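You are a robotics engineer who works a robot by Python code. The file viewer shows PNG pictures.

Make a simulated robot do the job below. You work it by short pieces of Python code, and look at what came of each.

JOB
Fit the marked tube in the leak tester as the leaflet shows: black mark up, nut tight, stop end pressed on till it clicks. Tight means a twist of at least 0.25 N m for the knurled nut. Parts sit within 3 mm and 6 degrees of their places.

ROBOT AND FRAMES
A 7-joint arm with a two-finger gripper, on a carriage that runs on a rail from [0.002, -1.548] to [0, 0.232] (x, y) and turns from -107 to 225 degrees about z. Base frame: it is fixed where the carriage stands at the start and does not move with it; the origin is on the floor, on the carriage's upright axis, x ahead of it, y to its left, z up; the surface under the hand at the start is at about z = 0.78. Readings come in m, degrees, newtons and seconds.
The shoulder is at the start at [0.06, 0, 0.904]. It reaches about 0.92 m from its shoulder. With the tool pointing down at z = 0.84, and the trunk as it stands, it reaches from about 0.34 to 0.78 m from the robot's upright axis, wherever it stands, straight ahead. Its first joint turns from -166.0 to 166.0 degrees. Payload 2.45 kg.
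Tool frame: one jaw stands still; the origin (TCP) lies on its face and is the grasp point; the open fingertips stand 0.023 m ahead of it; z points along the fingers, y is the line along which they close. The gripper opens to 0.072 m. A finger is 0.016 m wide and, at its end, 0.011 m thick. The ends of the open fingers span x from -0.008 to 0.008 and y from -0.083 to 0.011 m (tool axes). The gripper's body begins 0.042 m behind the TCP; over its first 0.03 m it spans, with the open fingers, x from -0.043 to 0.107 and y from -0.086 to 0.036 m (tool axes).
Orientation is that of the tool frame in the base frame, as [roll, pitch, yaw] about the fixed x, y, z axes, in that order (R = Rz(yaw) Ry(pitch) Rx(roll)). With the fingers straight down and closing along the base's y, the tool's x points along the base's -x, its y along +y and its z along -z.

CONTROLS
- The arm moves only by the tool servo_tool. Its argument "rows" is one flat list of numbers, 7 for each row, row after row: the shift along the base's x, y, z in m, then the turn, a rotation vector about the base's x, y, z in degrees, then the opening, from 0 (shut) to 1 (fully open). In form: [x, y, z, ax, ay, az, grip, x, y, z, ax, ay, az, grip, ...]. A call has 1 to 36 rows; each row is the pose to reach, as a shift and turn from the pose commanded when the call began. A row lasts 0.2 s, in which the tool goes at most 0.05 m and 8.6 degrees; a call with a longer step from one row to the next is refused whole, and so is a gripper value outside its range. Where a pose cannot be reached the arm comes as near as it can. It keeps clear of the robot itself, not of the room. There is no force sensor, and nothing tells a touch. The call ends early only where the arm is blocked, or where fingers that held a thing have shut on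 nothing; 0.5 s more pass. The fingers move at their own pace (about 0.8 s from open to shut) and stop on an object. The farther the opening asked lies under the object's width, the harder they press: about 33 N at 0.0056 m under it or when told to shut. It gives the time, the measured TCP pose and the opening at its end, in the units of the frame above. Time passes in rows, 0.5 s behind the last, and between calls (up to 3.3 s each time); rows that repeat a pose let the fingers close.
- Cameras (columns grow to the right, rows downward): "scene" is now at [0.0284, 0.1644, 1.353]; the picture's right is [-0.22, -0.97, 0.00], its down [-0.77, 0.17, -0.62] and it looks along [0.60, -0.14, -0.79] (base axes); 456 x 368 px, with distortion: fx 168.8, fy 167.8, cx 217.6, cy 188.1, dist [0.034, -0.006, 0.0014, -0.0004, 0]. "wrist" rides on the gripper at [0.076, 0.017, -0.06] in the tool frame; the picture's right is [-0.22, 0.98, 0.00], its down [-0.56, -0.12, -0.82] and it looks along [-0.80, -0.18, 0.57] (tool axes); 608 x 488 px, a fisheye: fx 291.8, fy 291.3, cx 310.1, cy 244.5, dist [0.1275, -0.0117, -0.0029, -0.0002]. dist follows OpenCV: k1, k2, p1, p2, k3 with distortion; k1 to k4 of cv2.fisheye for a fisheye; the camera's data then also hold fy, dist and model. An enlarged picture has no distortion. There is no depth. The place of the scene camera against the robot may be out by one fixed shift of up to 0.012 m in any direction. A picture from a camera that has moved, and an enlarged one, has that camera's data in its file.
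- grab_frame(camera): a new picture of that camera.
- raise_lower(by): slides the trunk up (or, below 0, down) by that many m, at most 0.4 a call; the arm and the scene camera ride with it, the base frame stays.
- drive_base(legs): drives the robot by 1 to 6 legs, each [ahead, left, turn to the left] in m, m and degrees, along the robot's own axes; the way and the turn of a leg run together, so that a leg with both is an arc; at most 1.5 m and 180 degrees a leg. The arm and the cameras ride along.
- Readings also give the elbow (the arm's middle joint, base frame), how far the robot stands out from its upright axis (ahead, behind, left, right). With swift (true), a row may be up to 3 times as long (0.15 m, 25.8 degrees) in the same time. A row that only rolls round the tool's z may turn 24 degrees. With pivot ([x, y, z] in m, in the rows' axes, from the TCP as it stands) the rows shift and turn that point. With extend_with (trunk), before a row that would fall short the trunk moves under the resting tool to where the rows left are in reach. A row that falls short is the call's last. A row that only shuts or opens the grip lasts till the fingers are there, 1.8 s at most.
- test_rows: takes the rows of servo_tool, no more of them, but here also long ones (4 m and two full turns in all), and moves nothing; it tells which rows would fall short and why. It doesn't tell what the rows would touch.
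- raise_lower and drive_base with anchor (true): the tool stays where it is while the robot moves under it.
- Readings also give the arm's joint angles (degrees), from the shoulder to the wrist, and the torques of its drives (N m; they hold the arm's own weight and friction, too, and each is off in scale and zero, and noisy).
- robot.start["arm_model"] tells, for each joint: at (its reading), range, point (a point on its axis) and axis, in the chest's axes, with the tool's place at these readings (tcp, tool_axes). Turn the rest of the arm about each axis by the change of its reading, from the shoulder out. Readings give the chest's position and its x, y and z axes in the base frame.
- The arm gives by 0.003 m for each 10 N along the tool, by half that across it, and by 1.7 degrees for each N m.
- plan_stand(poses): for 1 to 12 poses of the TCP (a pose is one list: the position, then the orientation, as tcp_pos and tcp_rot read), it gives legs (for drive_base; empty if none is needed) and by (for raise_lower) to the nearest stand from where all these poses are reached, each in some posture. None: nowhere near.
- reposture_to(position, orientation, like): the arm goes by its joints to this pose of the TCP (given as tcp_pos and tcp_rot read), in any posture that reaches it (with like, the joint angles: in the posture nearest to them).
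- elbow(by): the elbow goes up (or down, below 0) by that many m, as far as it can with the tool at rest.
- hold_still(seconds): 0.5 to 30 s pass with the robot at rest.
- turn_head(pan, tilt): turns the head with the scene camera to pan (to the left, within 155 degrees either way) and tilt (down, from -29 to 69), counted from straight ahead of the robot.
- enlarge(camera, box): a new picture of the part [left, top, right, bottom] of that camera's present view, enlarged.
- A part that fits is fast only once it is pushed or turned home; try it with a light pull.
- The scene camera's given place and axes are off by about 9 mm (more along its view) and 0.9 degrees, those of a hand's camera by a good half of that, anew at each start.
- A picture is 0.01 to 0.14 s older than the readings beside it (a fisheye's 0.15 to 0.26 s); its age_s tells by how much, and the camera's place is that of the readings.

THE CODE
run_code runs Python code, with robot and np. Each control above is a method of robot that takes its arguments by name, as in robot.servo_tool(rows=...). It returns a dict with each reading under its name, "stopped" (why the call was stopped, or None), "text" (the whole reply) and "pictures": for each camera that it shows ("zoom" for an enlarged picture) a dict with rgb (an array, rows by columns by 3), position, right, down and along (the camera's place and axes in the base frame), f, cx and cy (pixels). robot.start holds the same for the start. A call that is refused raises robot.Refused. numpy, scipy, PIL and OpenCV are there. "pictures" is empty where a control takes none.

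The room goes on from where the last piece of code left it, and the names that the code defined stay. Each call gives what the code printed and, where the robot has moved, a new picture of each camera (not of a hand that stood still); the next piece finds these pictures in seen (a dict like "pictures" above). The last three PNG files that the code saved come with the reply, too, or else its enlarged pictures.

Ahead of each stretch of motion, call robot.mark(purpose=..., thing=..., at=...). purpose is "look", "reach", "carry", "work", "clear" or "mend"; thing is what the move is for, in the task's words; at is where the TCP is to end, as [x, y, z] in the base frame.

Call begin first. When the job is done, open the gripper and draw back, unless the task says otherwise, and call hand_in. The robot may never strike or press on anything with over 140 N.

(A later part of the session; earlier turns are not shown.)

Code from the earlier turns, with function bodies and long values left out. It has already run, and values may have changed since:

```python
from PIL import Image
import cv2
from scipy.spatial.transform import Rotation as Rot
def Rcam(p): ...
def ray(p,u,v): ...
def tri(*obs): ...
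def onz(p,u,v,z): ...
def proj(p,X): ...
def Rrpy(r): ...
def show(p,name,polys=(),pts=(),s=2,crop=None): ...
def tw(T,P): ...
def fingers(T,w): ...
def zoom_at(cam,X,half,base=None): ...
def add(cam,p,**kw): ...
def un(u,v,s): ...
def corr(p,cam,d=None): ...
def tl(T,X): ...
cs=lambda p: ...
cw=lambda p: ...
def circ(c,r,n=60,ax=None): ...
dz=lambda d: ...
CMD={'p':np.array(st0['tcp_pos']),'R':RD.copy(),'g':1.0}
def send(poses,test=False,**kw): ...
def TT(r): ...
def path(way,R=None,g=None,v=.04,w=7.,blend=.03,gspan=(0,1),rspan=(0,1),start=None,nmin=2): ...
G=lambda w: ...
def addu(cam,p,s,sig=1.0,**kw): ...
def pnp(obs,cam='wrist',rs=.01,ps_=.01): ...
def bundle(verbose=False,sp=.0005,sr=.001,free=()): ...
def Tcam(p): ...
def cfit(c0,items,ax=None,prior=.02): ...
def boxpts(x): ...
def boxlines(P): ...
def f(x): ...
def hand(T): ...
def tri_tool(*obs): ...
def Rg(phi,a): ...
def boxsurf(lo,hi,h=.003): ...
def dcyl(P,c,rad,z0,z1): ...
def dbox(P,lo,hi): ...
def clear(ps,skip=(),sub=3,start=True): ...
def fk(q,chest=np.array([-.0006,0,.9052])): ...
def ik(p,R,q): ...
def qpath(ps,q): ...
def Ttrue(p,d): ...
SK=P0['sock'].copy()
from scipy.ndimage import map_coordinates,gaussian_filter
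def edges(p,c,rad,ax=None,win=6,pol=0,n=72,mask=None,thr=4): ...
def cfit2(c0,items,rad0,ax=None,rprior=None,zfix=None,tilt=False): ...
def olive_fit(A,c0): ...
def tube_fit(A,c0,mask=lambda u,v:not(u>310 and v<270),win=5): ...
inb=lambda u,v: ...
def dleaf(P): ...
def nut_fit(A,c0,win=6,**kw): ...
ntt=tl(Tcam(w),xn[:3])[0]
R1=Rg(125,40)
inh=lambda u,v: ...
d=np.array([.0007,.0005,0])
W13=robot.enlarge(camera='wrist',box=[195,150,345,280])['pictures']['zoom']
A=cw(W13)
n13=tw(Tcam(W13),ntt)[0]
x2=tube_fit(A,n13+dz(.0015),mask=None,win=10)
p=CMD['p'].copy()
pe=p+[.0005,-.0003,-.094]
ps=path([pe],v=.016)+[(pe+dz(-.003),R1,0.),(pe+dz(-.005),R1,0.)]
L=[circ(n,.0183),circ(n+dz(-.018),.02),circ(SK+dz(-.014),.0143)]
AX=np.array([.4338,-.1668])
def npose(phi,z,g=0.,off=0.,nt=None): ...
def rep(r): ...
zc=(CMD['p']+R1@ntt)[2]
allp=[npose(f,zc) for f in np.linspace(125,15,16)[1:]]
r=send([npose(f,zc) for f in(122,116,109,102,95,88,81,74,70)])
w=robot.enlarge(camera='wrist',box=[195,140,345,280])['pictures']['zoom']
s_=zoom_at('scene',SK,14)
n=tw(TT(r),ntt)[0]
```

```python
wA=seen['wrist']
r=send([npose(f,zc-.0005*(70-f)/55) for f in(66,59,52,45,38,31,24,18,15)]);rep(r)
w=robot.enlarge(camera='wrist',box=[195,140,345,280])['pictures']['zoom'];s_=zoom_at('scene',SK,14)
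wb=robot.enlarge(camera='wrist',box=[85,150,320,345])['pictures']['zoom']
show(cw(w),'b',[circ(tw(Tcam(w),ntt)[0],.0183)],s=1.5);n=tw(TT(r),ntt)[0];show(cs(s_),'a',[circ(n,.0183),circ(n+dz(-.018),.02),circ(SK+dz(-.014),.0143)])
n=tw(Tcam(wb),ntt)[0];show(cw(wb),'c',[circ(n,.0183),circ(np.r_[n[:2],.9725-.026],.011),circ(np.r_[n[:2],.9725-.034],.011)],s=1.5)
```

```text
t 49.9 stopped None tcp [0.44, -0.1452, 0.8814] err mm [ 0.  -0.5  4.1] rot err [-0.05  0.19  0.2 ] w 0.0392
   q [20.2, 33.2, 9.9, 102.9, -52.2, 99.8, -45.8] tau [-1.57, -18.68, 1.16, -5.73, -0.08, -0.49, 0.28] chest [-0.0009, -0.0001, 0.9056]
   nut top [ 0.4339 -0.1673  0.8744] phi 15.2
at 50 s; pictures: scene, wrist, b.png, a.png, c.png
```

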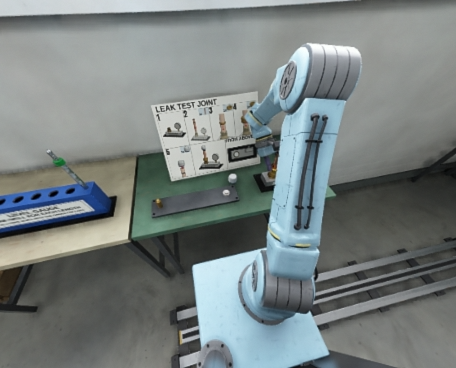

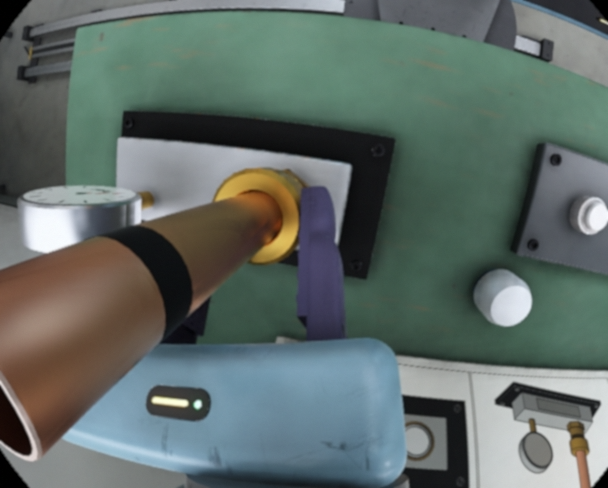

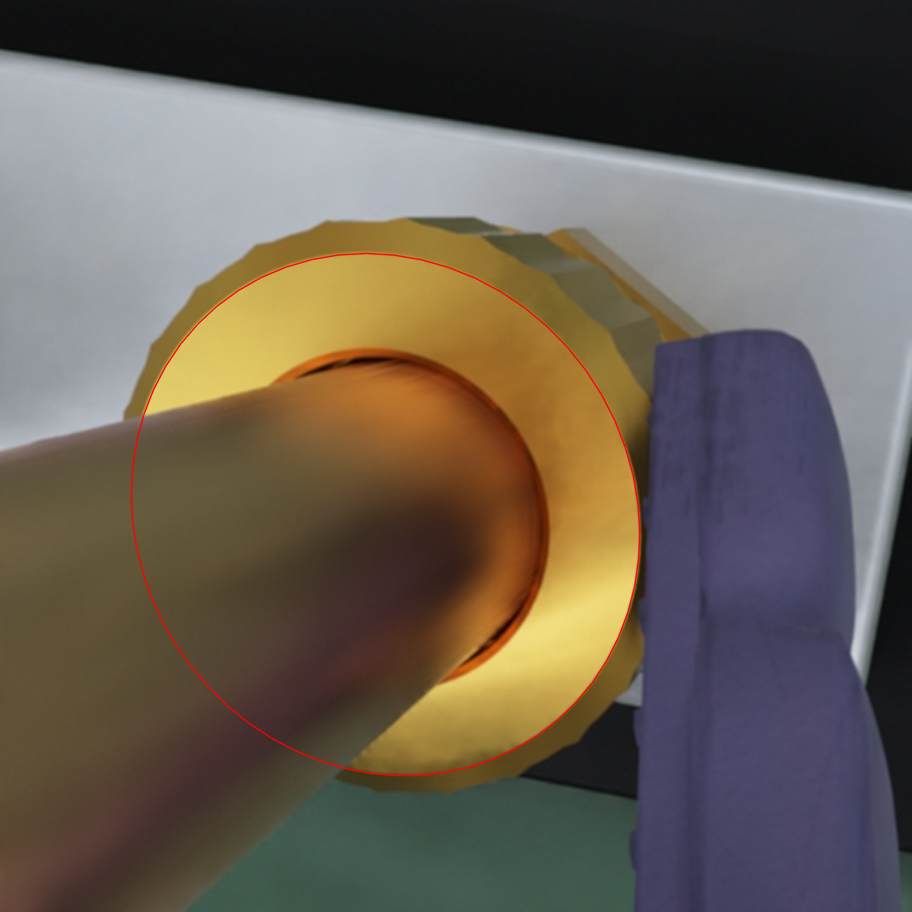

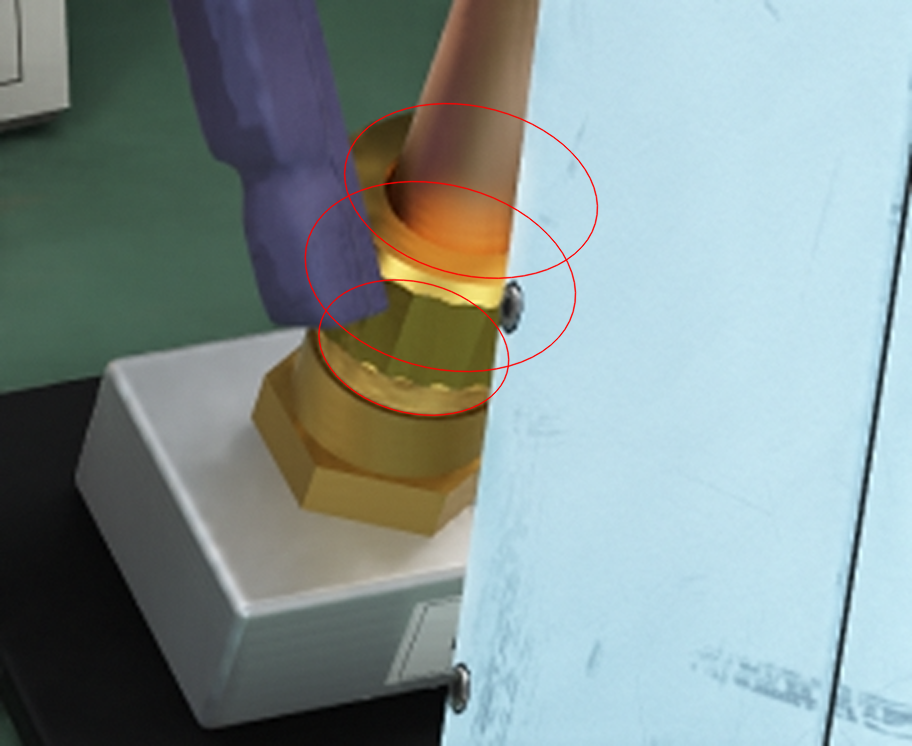

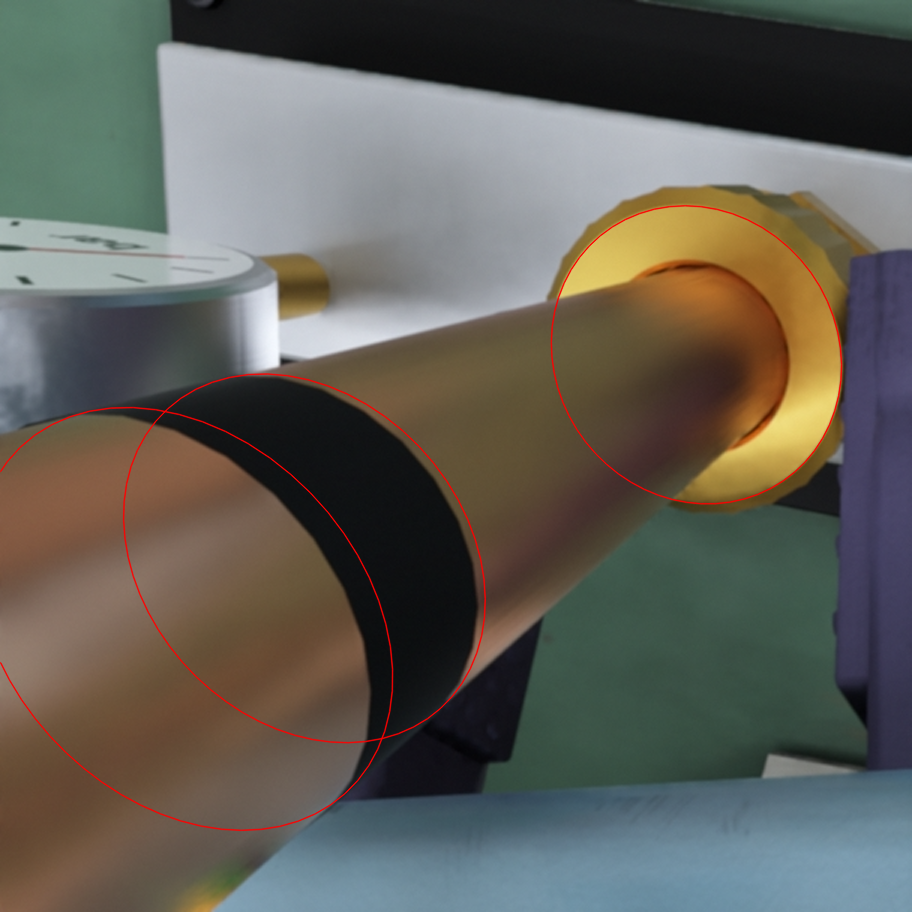

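```python
import io,contextlib
def quiet(fn,*a,**k):
    with contextlib.redirect_stdout(io.StringIO()): return fn(*a,**k)
SBOX=[256,158,290,186]
def measure(guess=None,save=True,zb=None):
    wb=robot.enlarge(camera='wrist',box=[85,150,320,345])['pictures']['zoom'];wn=robot.enlarge(camera='wrist',box=[195,140,345,280])['pictures']['zoom']
    A=cw(wb);B=cw(wn);T=Tcam(wb);n=tw(T,ntt if guess is None else guess)[0]
    def vis(Pc,c):
        sil=cv2.convexHull(proj(Pc,np.vstack([circ(c,.0118),circ(c+dz(.06),.0118)])).astype(np.float32));fx=proj(Pc,tw(T,[.008,-.0008,.015]))[0,0]
        return lambda u,v:cv2.pointPolygonTest(sil,(float(u),float(v)),False)<0 and u<fx
    for w_ in(12,4,3):
        n=quiet(cfit2,n,[(B,1,0,0,edges(B,n,.0183,pol=-1,win=w_,n=150,mask=vis(B,n),thr=2))],[.0183],rprior=[1e-6])[:3]
    b=np.r_[n[:2],n[2]+(zb or MEAS[-1]['d'] if MEAS else .067)];cu=proj(A,b)[0]
    for w_ in(22,6,3):
        c1=proj(A,b)[0];c2=proj(A,b+dz(.008))[0];m=lambda c:(lambda u,v:(u-c[0])*.87-(v-c[1])*.5>20 and 5<u<600 and 5<v<600)
        b=quiet(cfit2,b,[(A,1,0,0,edges(A,b,.011,pol=1,win=w_,n=150,mask=m(c1))),(A,1,0,.008,edges(A,b+dz(.008),.011,pol=-1,win=w_,n=150,mask=m(c2)))],[.011],rprior=[1e-6])[:3]
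    MEAS.append(dict(n=tl(T,n)[0],b=tl(T,b)[0],d=float(b[2]-n[2]),wn=wn,wb=wb))
    print('   nut in tool',(tl(T,n)[0]*1000).round(2),'band-nut mm',((b-n)*1000).round(2),'band above tcp',round((b[2]-T[0][2])*1000,2))
    if save: show(A,'c',[circ(n,.0183),circ(b,.011),circ(b+dz(.008),.011)],s=1.5)
    return MEAS[-1]
MEAS=[];measure();measure()
SN=[robot.enlarge(camera='scene',box=SBOX)['pictures']['zoom']]
def ease(a,b,step=8.3):
    n=2
    while True:
        k=np.arange(n);wt=np.minimum(1,np.minimum(k+1,n-k)/2.)
        if wt.sum()*step>=abs(b-a):return a+(b-a)*np.cumsum(wt)/wt.sum()
        n+=1
def regrip(f0,f1,z0,z1):
    go_=G(.049);fs=ease(f0,f1)
    ps=[npose(f0,z0,go_,0.0005)]+[npose(f,z0+(z1-z0)*(i+1)/len(fs),go_,.004 if i<len(fs)-1 else .002) for i,f in enumerate(fs)]
    ps[1]=npose(f0+2,z0,go_,.004);ps.insert(2,npose(fs[0]+2,z0,go_,.004))
    ps+=[npose(f1,z1,G(.045),0),npose(f1,z1,0.,0)]
    robot.mark(purpose='reach',thing='knurled nut',at=[float(a) for a in ps[-1][0]])
    return send(ps)
AX=np.array([.4335,-.1671])
r=regrip(15,127.5,.8725,.8715);rep(r);measure()
```

```text
nut in tool [  4.47 -19.74  12.96] band-nut mm [-0.75  1.07 69.06] band above tcp 62.05
   nut in tool [  4.48 -19.74  12.96] band-nut mm [-0.38  0.66 68.49] band above tcp 61.48
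t 54.2 stopped None tcp [0.4092, -0.1703, 0.8789] err mm [-1.5 -0.4  0.3] rot err [-0.16 -0.12  0.1 ] w 0.0399
   q [25.9, 11.5, 11.4, 143.5, -116.5, 30.8, -47.9] tau [-0.04, -12.2, 0.22, -4.65, -0.26, 0.41, 0.14] chest [-0.0006, -0.0, 0.9055]
   nut top [ 0.432  -0.1675  0.8719] phi 127.6
   nut in tool [  5.32 -20.33  11.7 ] band-nut mm [-0.33 -0.18 68.24] band above tcp 62.74
at 54 s; pictures: scene, wrist, c.png
```

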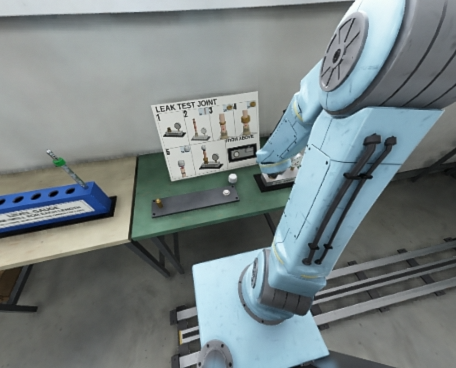

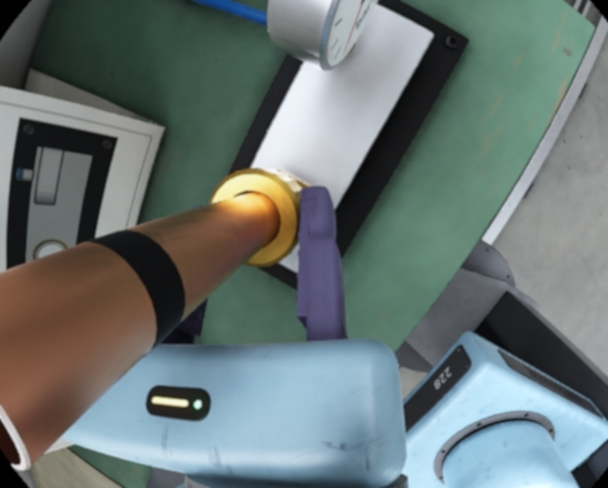

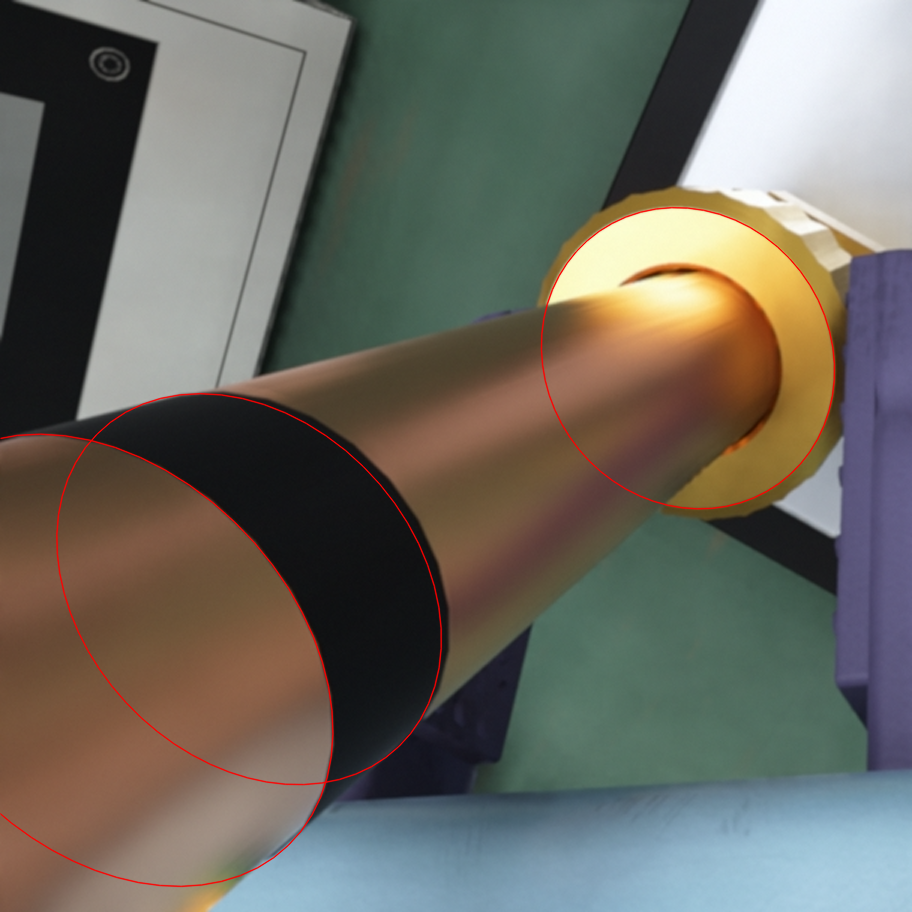

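```python
def lag(r): return float(Rot.from_matrix(TT(r)[1]@CMD['R'].T).as_rotvec(degrees=True)[2])
def stroke(cuts,z0,pitch=.002):
    robot.mark(purpose='work',thing='knurled nut',at=[float(a) for a in npose(cuts[-1],z0)[0]])
    for a,b in zip(cuts[:-1],cuts[1:]):
        r=send([npose(f,z0-pitch*(cuts[0]-f)/360) for f in ease(a,b)]);rep(r);measure()
        if r['stopped'] or lag(r)>.65 or r['joint torques'][6]>.42: print('TWIST at',b);break
    return r
r=stroke([127.5,70,12],.8705)
SN.append(robot.enlarge(camera='scene',box=SBOX)['pictures']['zoom'])
Image.fromarray(np.hstack([p['rgb'] for p in SN[-2:]])).resize((1824,746),Image.BICUBIC).save('a.png')
Image.fromarray(np.hstack([m['wn']['rgb'] for m in MEAS[-3:]])).save('b.png')
```

```text
t 56.2 stopped None tcp [0.4178, -0.1493, 0.8772] err mm [-1.1  0.1 -0.1] rot err [-0.19  0.07 -0.2 ] w 0.0399
   q [17.3, 22.8, 14.3, 123.9, -71.9, 72.0, -56.0] tau [-1.53, -15.26, 1.11, -5.61, -0.45, -0.44, 0.12] chest [-0.0008, -0.0, 0.9051]
   nut top [ 0.4323 -0.1671  0.8702] phi 69.8
   nut in tool [  5.4  -20.15  11.7 ] band-nut mm [-0.26  0.23 68.33] band above tcp 62.86
t 58.2 stopped None tcp [0.4395, -0.1452, 0.8786] err mm [-1.3  0.1  1.7] rot err [-0.04  0.2   0.  ] w 0.0399
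   q [20.4, 33.8, 9.3, 102.1, -50.8, 100.4, -44.5] tau [-0.98, -20.25, 0.92, -5.54, -0.07, -0.33, 0.12] chest [-0.0009, -0.0, 0.9057]
   nut top [ 0.4322 -0.167   0.8716] phi 12.0
   nut in tool [  5.33 -20.19  11.79] band-nut mm [-0.83  1.44 70.14] band above tcp 64.53
at 58 s; pictures: scene, wrist, c.png, a.png, b.png
```

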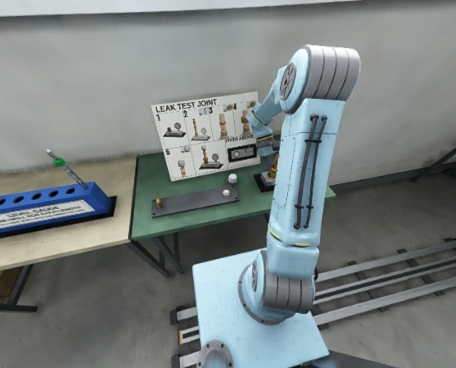

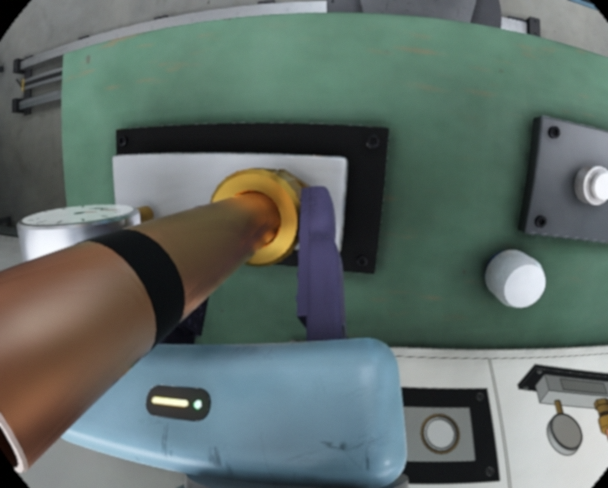

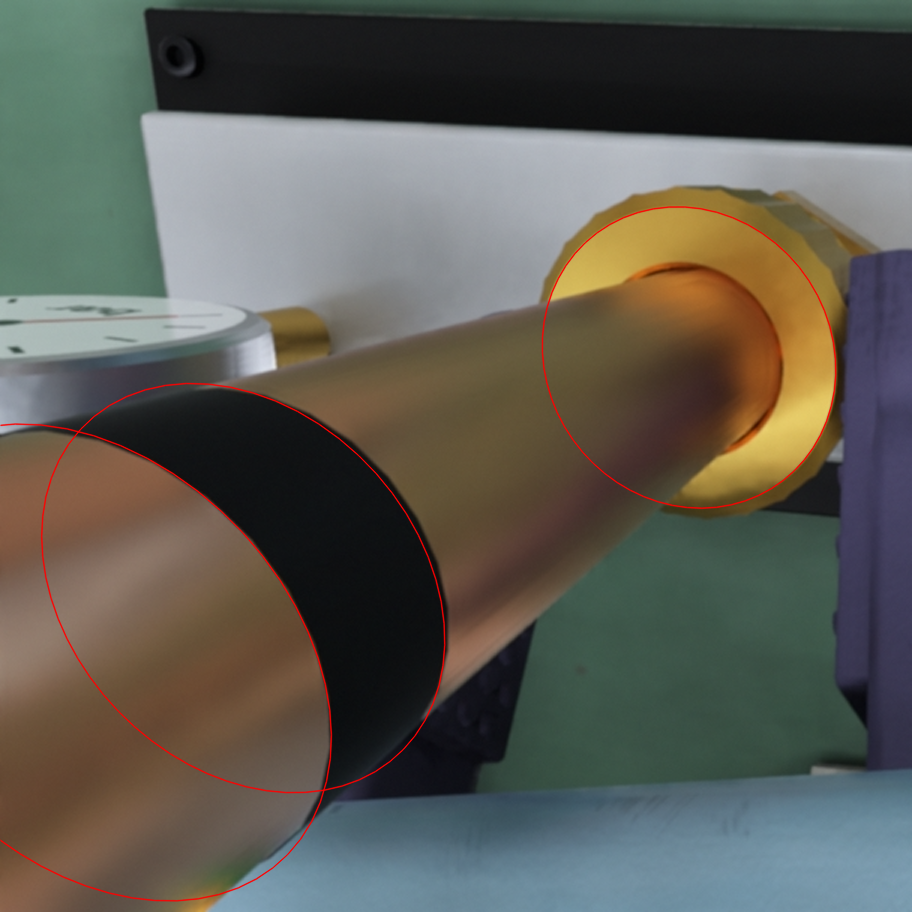

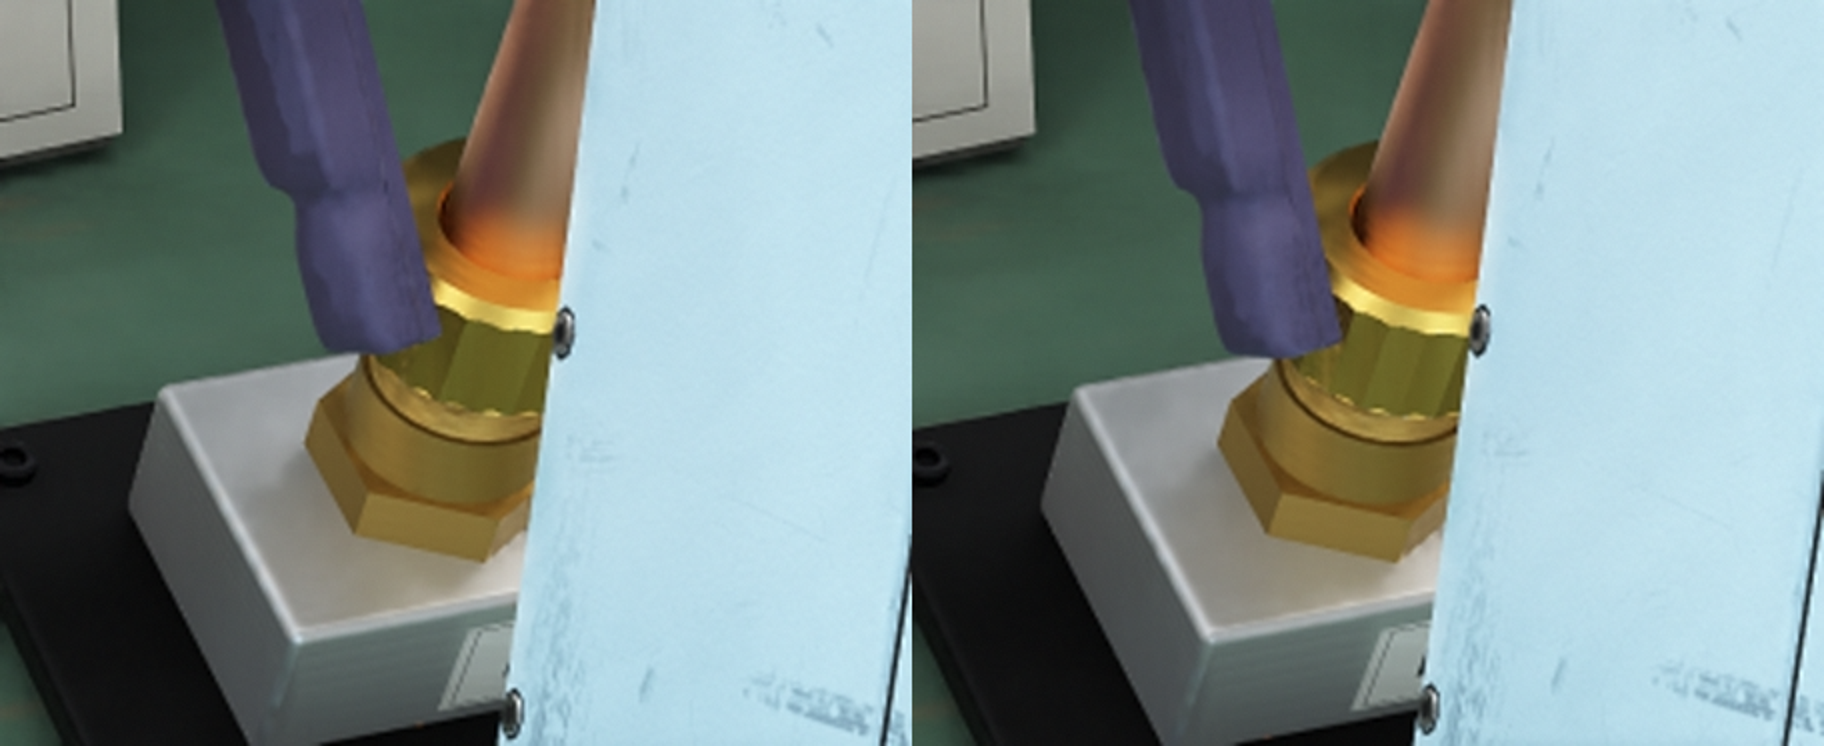

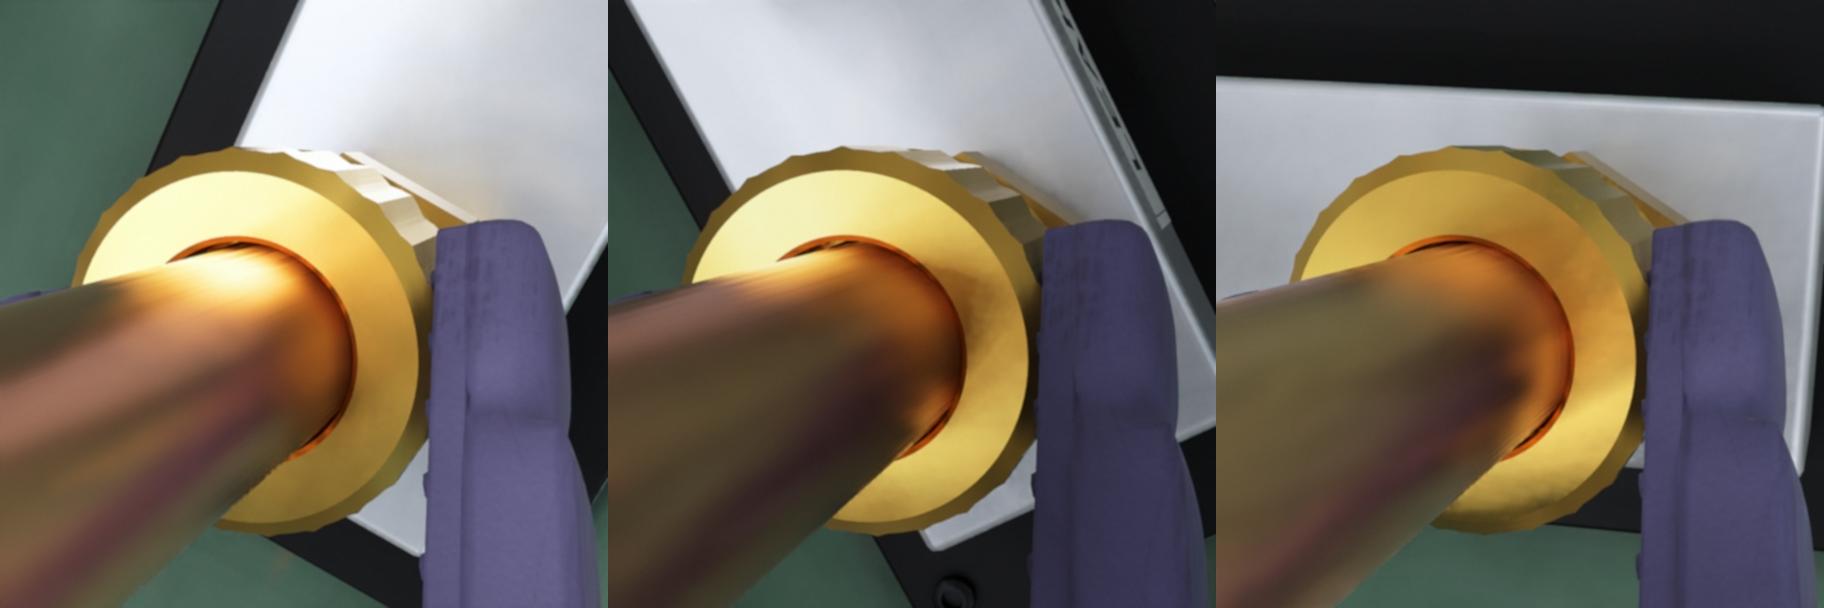

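```python
AX=np.array([.4330,-.1671])
def pics():
    SN.append(robot.enlarge(camera='scene',box=SBOX)['pictures']['zoom'])
    Image.fromarray(np.hstack([p['rgb'][40:300,130:330] for p in SN[-4:]])).resize((400*len(SN[-4:]),520),Image.BICUBIC).save('a.png')
    Image.fromarray(np.hstack([m['wn']['rgb'][100:560,40:500] for m in MEAS[-3:]])).save('b.png')
r=regrip(12,127,.8705,.8708);rep(r);measure()
r=stroke([127,70,12],.8702);pics()
```

```text
t 63.1 stopped None tcp [0.4096, -0.1698, 0.8785] err mm [-0.6 -0.1  0.6] rot err [0.16 0.12 0.2 ] w 0.0405
   q [25.4, 11.5, 11.1, 143.5, -115.4, 30.9, -48.6] tau [-0.13, -12.32, -0.07, -4.6, -0.18, 0.43, 0.09] chest [-0.0006, -0.0, 0.9057]
   nut top [ 0.4324 -0.1671  0.8714] phi 127.2
   nut in tool [  5.66 -20.33  12.2 ] band-nut mm [-0.56 -0.24 69.  ] band above tcp 63.27
t 65.0 stopped None tcp [0.4183, -0.1485, 0.8786] err mm [-0.1  0.9  1.6] rot err [ 0.09 -0.03  0.2 ] w 0.0405
   q [17.0, 22.7, 13.8, 124.2, -71.6, 71.3, -56.0] tau [-0.39, -15.77, -0.22, -4.72, -0.37, 0.17, 0.2] chest [-0.0006, 0.0005, 0.9041]
   nut top [ 0.4329 -0.1662  0.8715] phi 70.2
   nut in tool [  5.76 -20.26  12.19] band-nut mm [-0.54  0.24 68.99] band above tcp 63.32
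t 67.0 stopped None tcp [0.4411, -0.1447, 0.878] err mm [0.8 0.6 1.4] rot err [0.15 0.03 0.07] w 0.0405
   q [20.0, 33.7, 8.8, 102.2, -50.3, 100.0, -44.7] tau [-0.85, -20.34, 0.54, -4.3, -0.07, 0.17, 0.2] chest [-0.0007, 0.0005, 0.9038]
   nut top [ 0.4338 -0.1664  0.8709] phi 12.07
   nut in tool [  5.64 -20.32  12.31] band-nut mm [-0.64  1.52 70.43] band above tcp 64.62
at 67 s; pictures: scene, wrist, c.png, a.png, b.png
```

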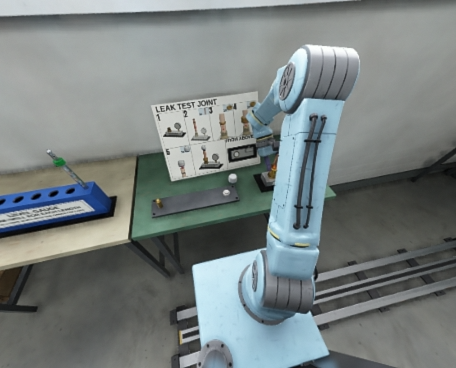

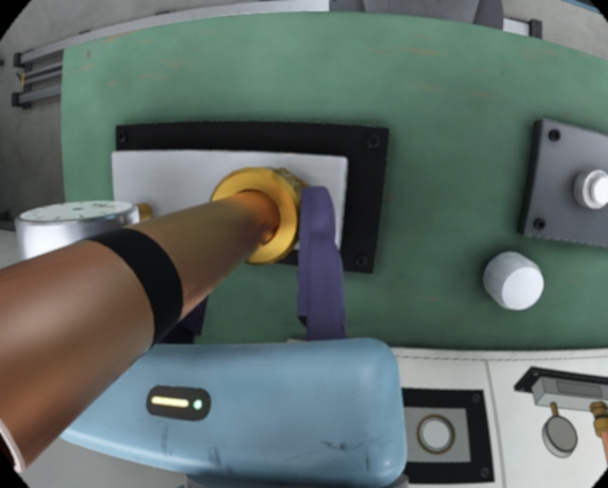

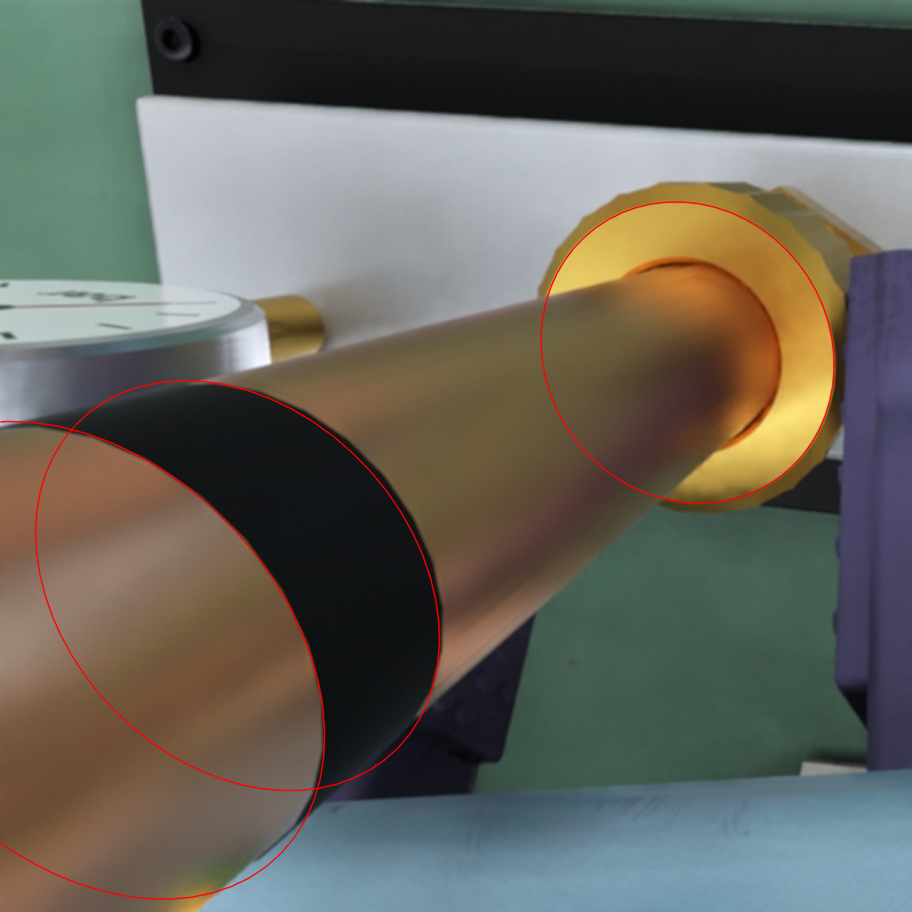

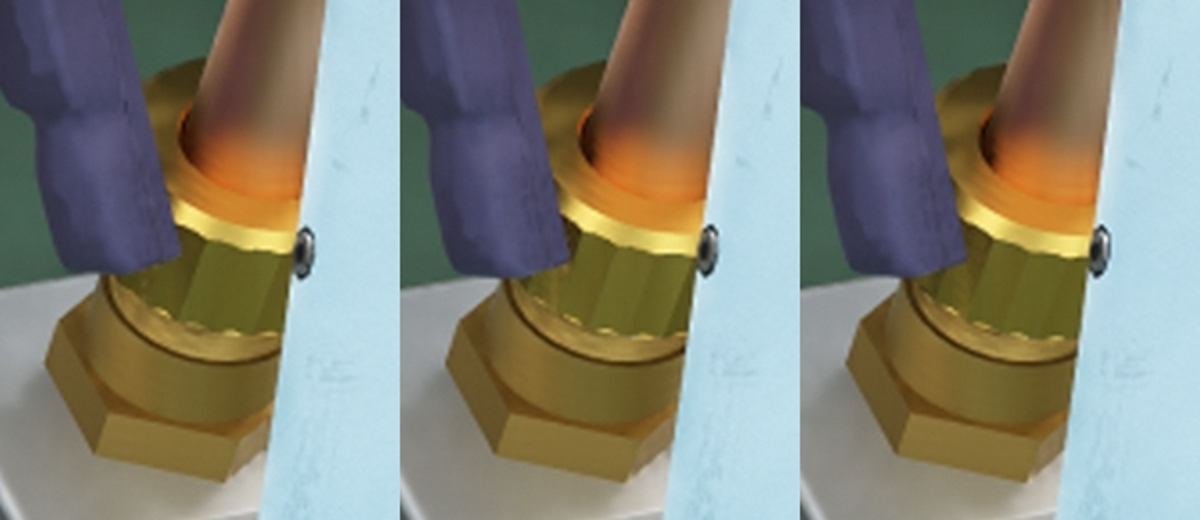

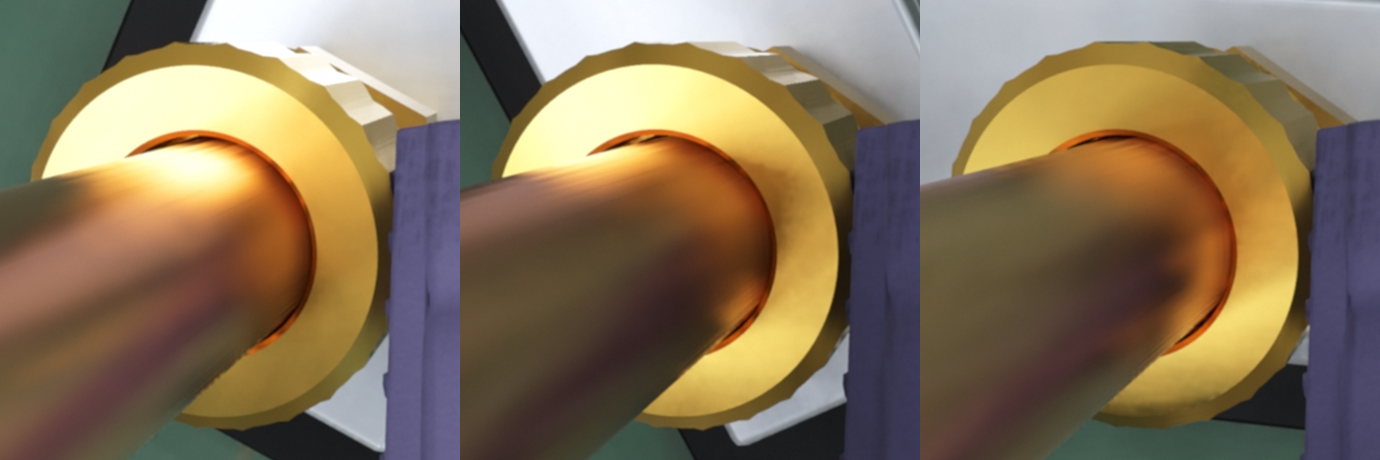

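```python
r=regrip(12,127,.8700,.8702);rep(r);measure()
r=stroke([127,70,12],.8697,.0015);pics()
```

```text
t 71.7 stopped None tcp [0.41, -0.1707, 0.8781] err mm [-0.2 -1.   0.8] rot err [-0.06  0.24 -0.19] w 0.0405
   q [24.7, 11.7, 10.4, 143.4, -115.2, 31.0, -48.5] tau [-0.46, -12.05, -0.15, -4.58, -0.13, 0.14, 0.25] chest [-0.0006, 0.0004, 0.9037]
   nut top [ 0.4328 -0.1682  0.8709] phi 126.81
   nut in tool [  5.9  -20.41  11.48] band-nut mm [-0.39 -0.24 69.15] band above tcp 64.1
t 73.6 stopped None tcp [0.4181, -0.1494, 0.8772] err mm [-0.3 -0.   0.7] rot err [ 0.17  0.18 -0.09] w 0.0405
   q [16.7, 22.7, 13.3, 124.1, -71.2, 71.2, -56.2] tau [-0.78, -17.04, 0.14, -4.84, -0.4, 0.34, 0.21] chest [0.0002, -0.0002, 0.9041]
   nut top [ 0.4326 -0.1671  0.87  ] phi 69.91
   nut in tool [  5.97 -20.23  11.45] band-nut mm [-1.61  0.08 70.6 ] band above tcp 65.54
t 75.7 stopped None tcp [0.4417, -0.1446, 0.8772] err mm [1.4 0.7 0.9] rot err [ 0.3   0.06 -0.36] w 0.0405
   q [19.6, 33.7, 8.2, 102.2, -49.9, 100.0, -45.0] tau [0.06, -21.08, -0.12, -5.35, -0.35, 0.48, 0.19] chest [0.0002, -0.0002, 0.9037]
   nut top [ 0.4342 -0.1663  0.87  ] phi 11.64
   nut in tool [  5.91 -20.27  11.56] band-nut mm [-0.59  1.32 70.61] band above tcp 65.51
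at 76 s; pictures: scene, wrist, c.png, a.png, b.png
```

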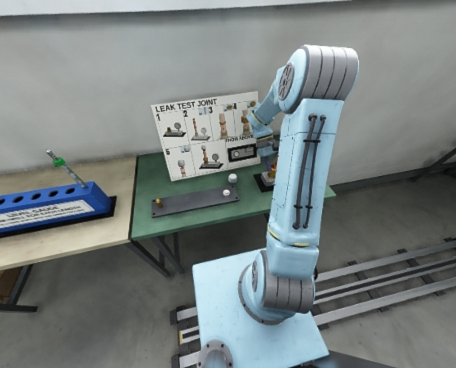

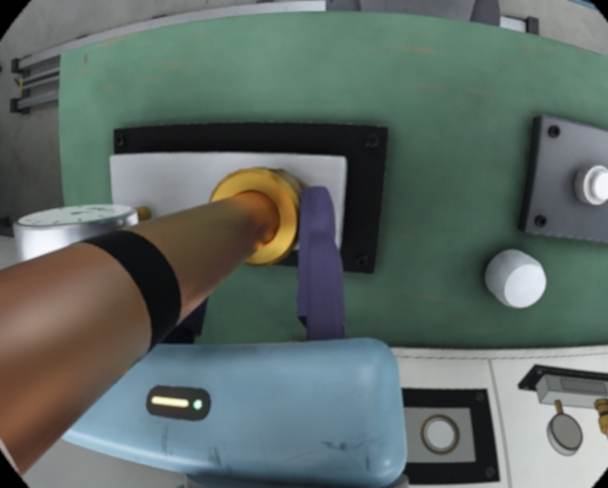

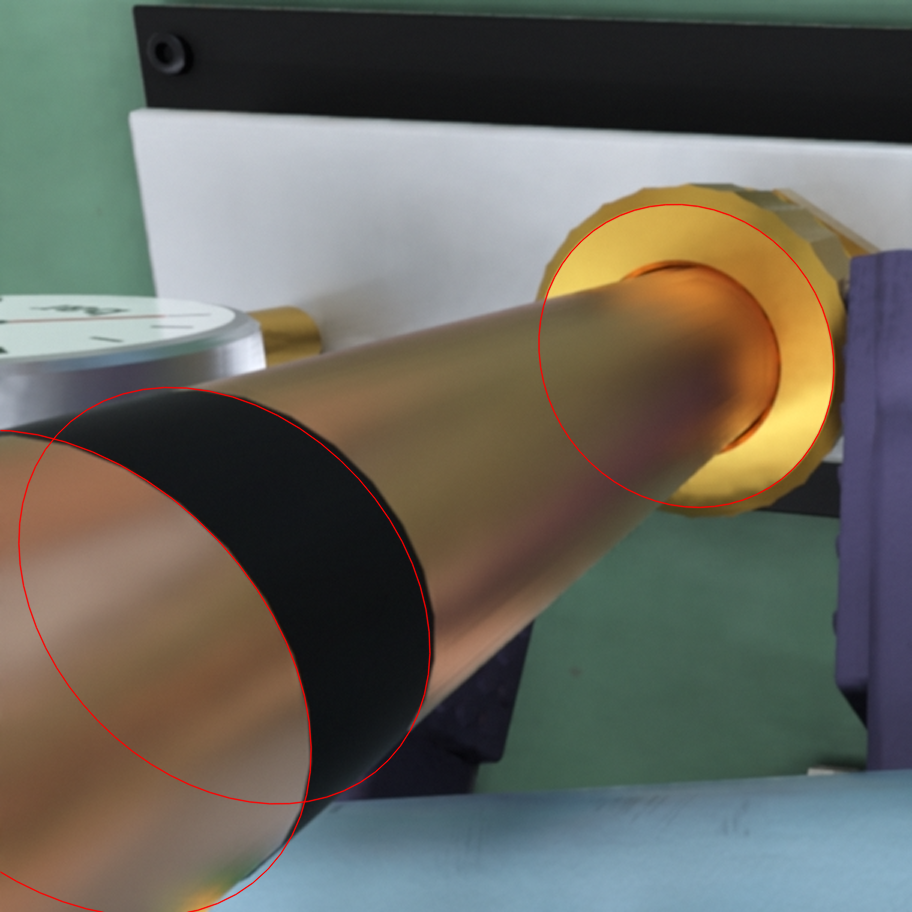

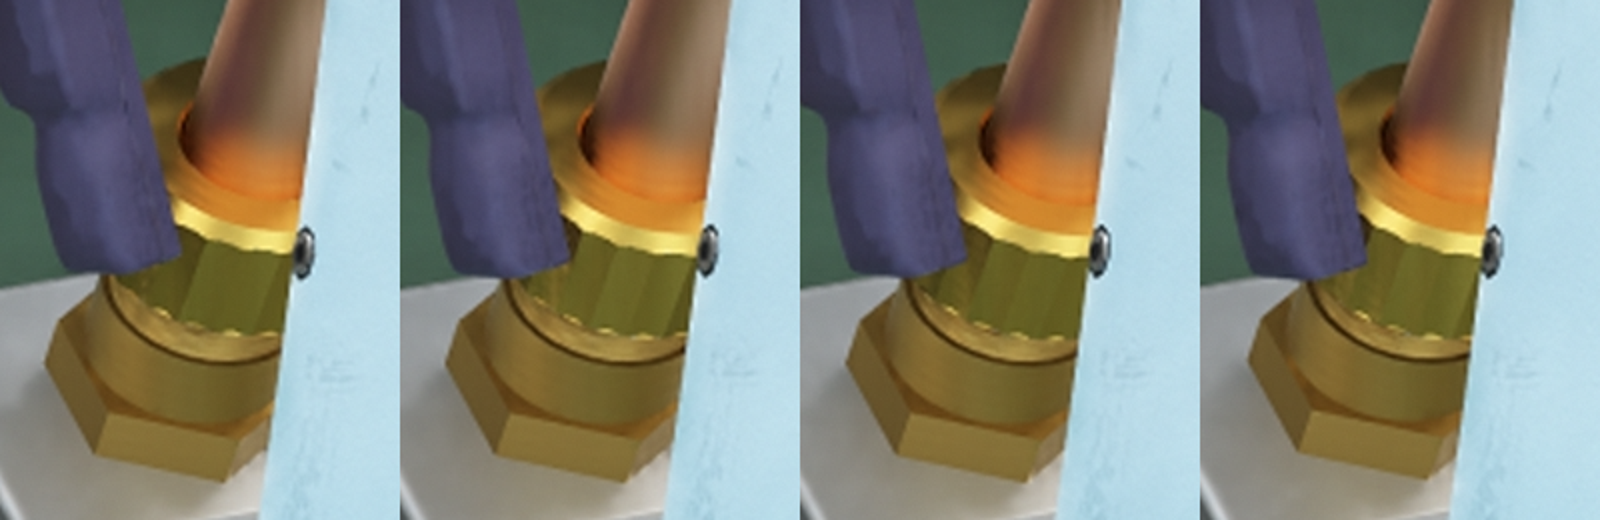

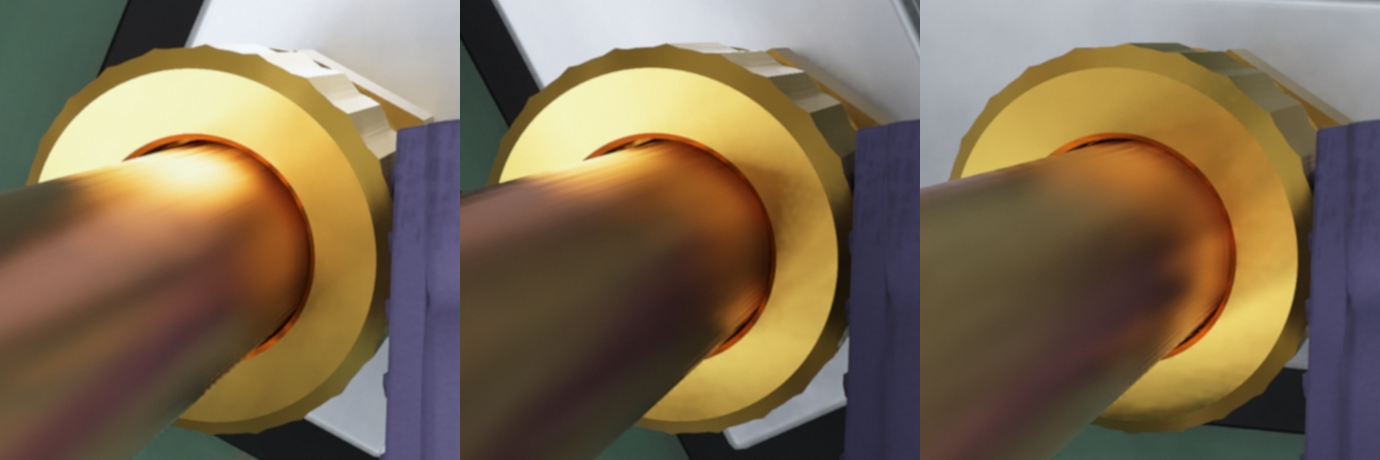

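```python
def nutz(p):
    im=gaussian_filter(p['rgb'].astype(float),(.7,.7,0))[...,1];P=cs(SN[0]);ang=np.radians(np.linspace(150,178,40));zs=np.arange(.866,.876,.00005)
    def prof(rad,zs,ang):
        out=[]
        for z in zs:
            uv=proj(P,np.c_[SK[0]+rad*np.cos(ang),SK[1]+rad*np.sin(ang),0*ang+z]);out.append(map_coordinates(im,uv.T[::-1],order=3,prefilter=False).mean())
        return np.array(out)
    a=zs[np.argmin(np.gradient(prof(.0183,zs,ang)))];z2=zs-.002;b=z2[np.argmax(np.gradient(prof(.0203,z2,ang)))]
    z3=np.arange(.838,.843,.00005);c=z3[np.argmin(prof(.0147,z3,ang))]
    return np.array([a,b,c])*1000
for p in SN: print(nutz(p).round(2))
```

```text
[872.95 870.85 840.7 ]
[872.7  870.45 840.6 ]
[872.35 869.95 840.65]
[872.5  870.2  841.35]
at 76 s; pictures: none, as the robot has not moved
```

```python
r=regrip(12,127,.8695,.8697);rep(r);measure()
r=stroke([127,70,12],.8693,.0015);pics();z=nutz(SN[-1]);print(z[:2]-z[2])
```

```text
t 81.2 stopped None tcp [0.41, -0.1701, 0.8776] err mm [-0.2 -0.4  0.8] rot err [-0.23  0.31 -0.32] w 0.0401
   q [24.0, 11.7, 9.8, 143.3, -114.7, 31.1, -48.9] tau [-0.31, -12.39, -0.01, -4.63, -0.16, 0.41, 0.11] chest [0.0001, -0.0002, 0.9037]
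   nut top [ 0.4328 -0.1677  0.8704] phi 126.68
   nut in tool [  5.94 -20.05  11.7 ] band-nut mm [-0.86 -0.73 70.49] band above tcp 65.23
t 83.1 stopped None tcp [0.4194, -0.1493, 0.877] err mm [1.  0.1 0.9] rot err [0.24 0.08 0.07] w 0.0401
   q [15.5, 22.7, 12.0, 124.1, -70.8, 70.8, -56.4] tau [0.49, -17.38, -0.7, -5.03, -0.63, 0.55, 0.21] chest [0.0003, -0.0001, 0.9041]
   nut top [ 0.434  -0.167   0.8698] phi 70.07
   nut in tool [  6.09 -20.04  11.74] band-nut mm [-1.35  0.17 70.89] band above tcp 65.68
t 85.2 stopped None tcp [0.4415, -0.1446, 0.8761] err mm [1.2 0.7 0.2] rot err [0.2  0.15 0.11] w 0.0401
   q [18.9, 33.7, 7.3, 102.2, -49.6, 99.7, -45.4] tau [-0.31, -21.35, 0.04, -5.54, -0.34, 0.36, 0.2] chest [0.0001, -0.0002, 0.9037]
   nut top [ 0.4342 -0.1663  0.869 ] phi 12.11
   nut in tool [  6.05 -20.05  11.82] band-nut mm [-0.87  1.56 71.29] band above tcp 66.08
[30.8  28.35]
at 85 s; pictures: scene, wrist, c.png, a.png, b.png
```

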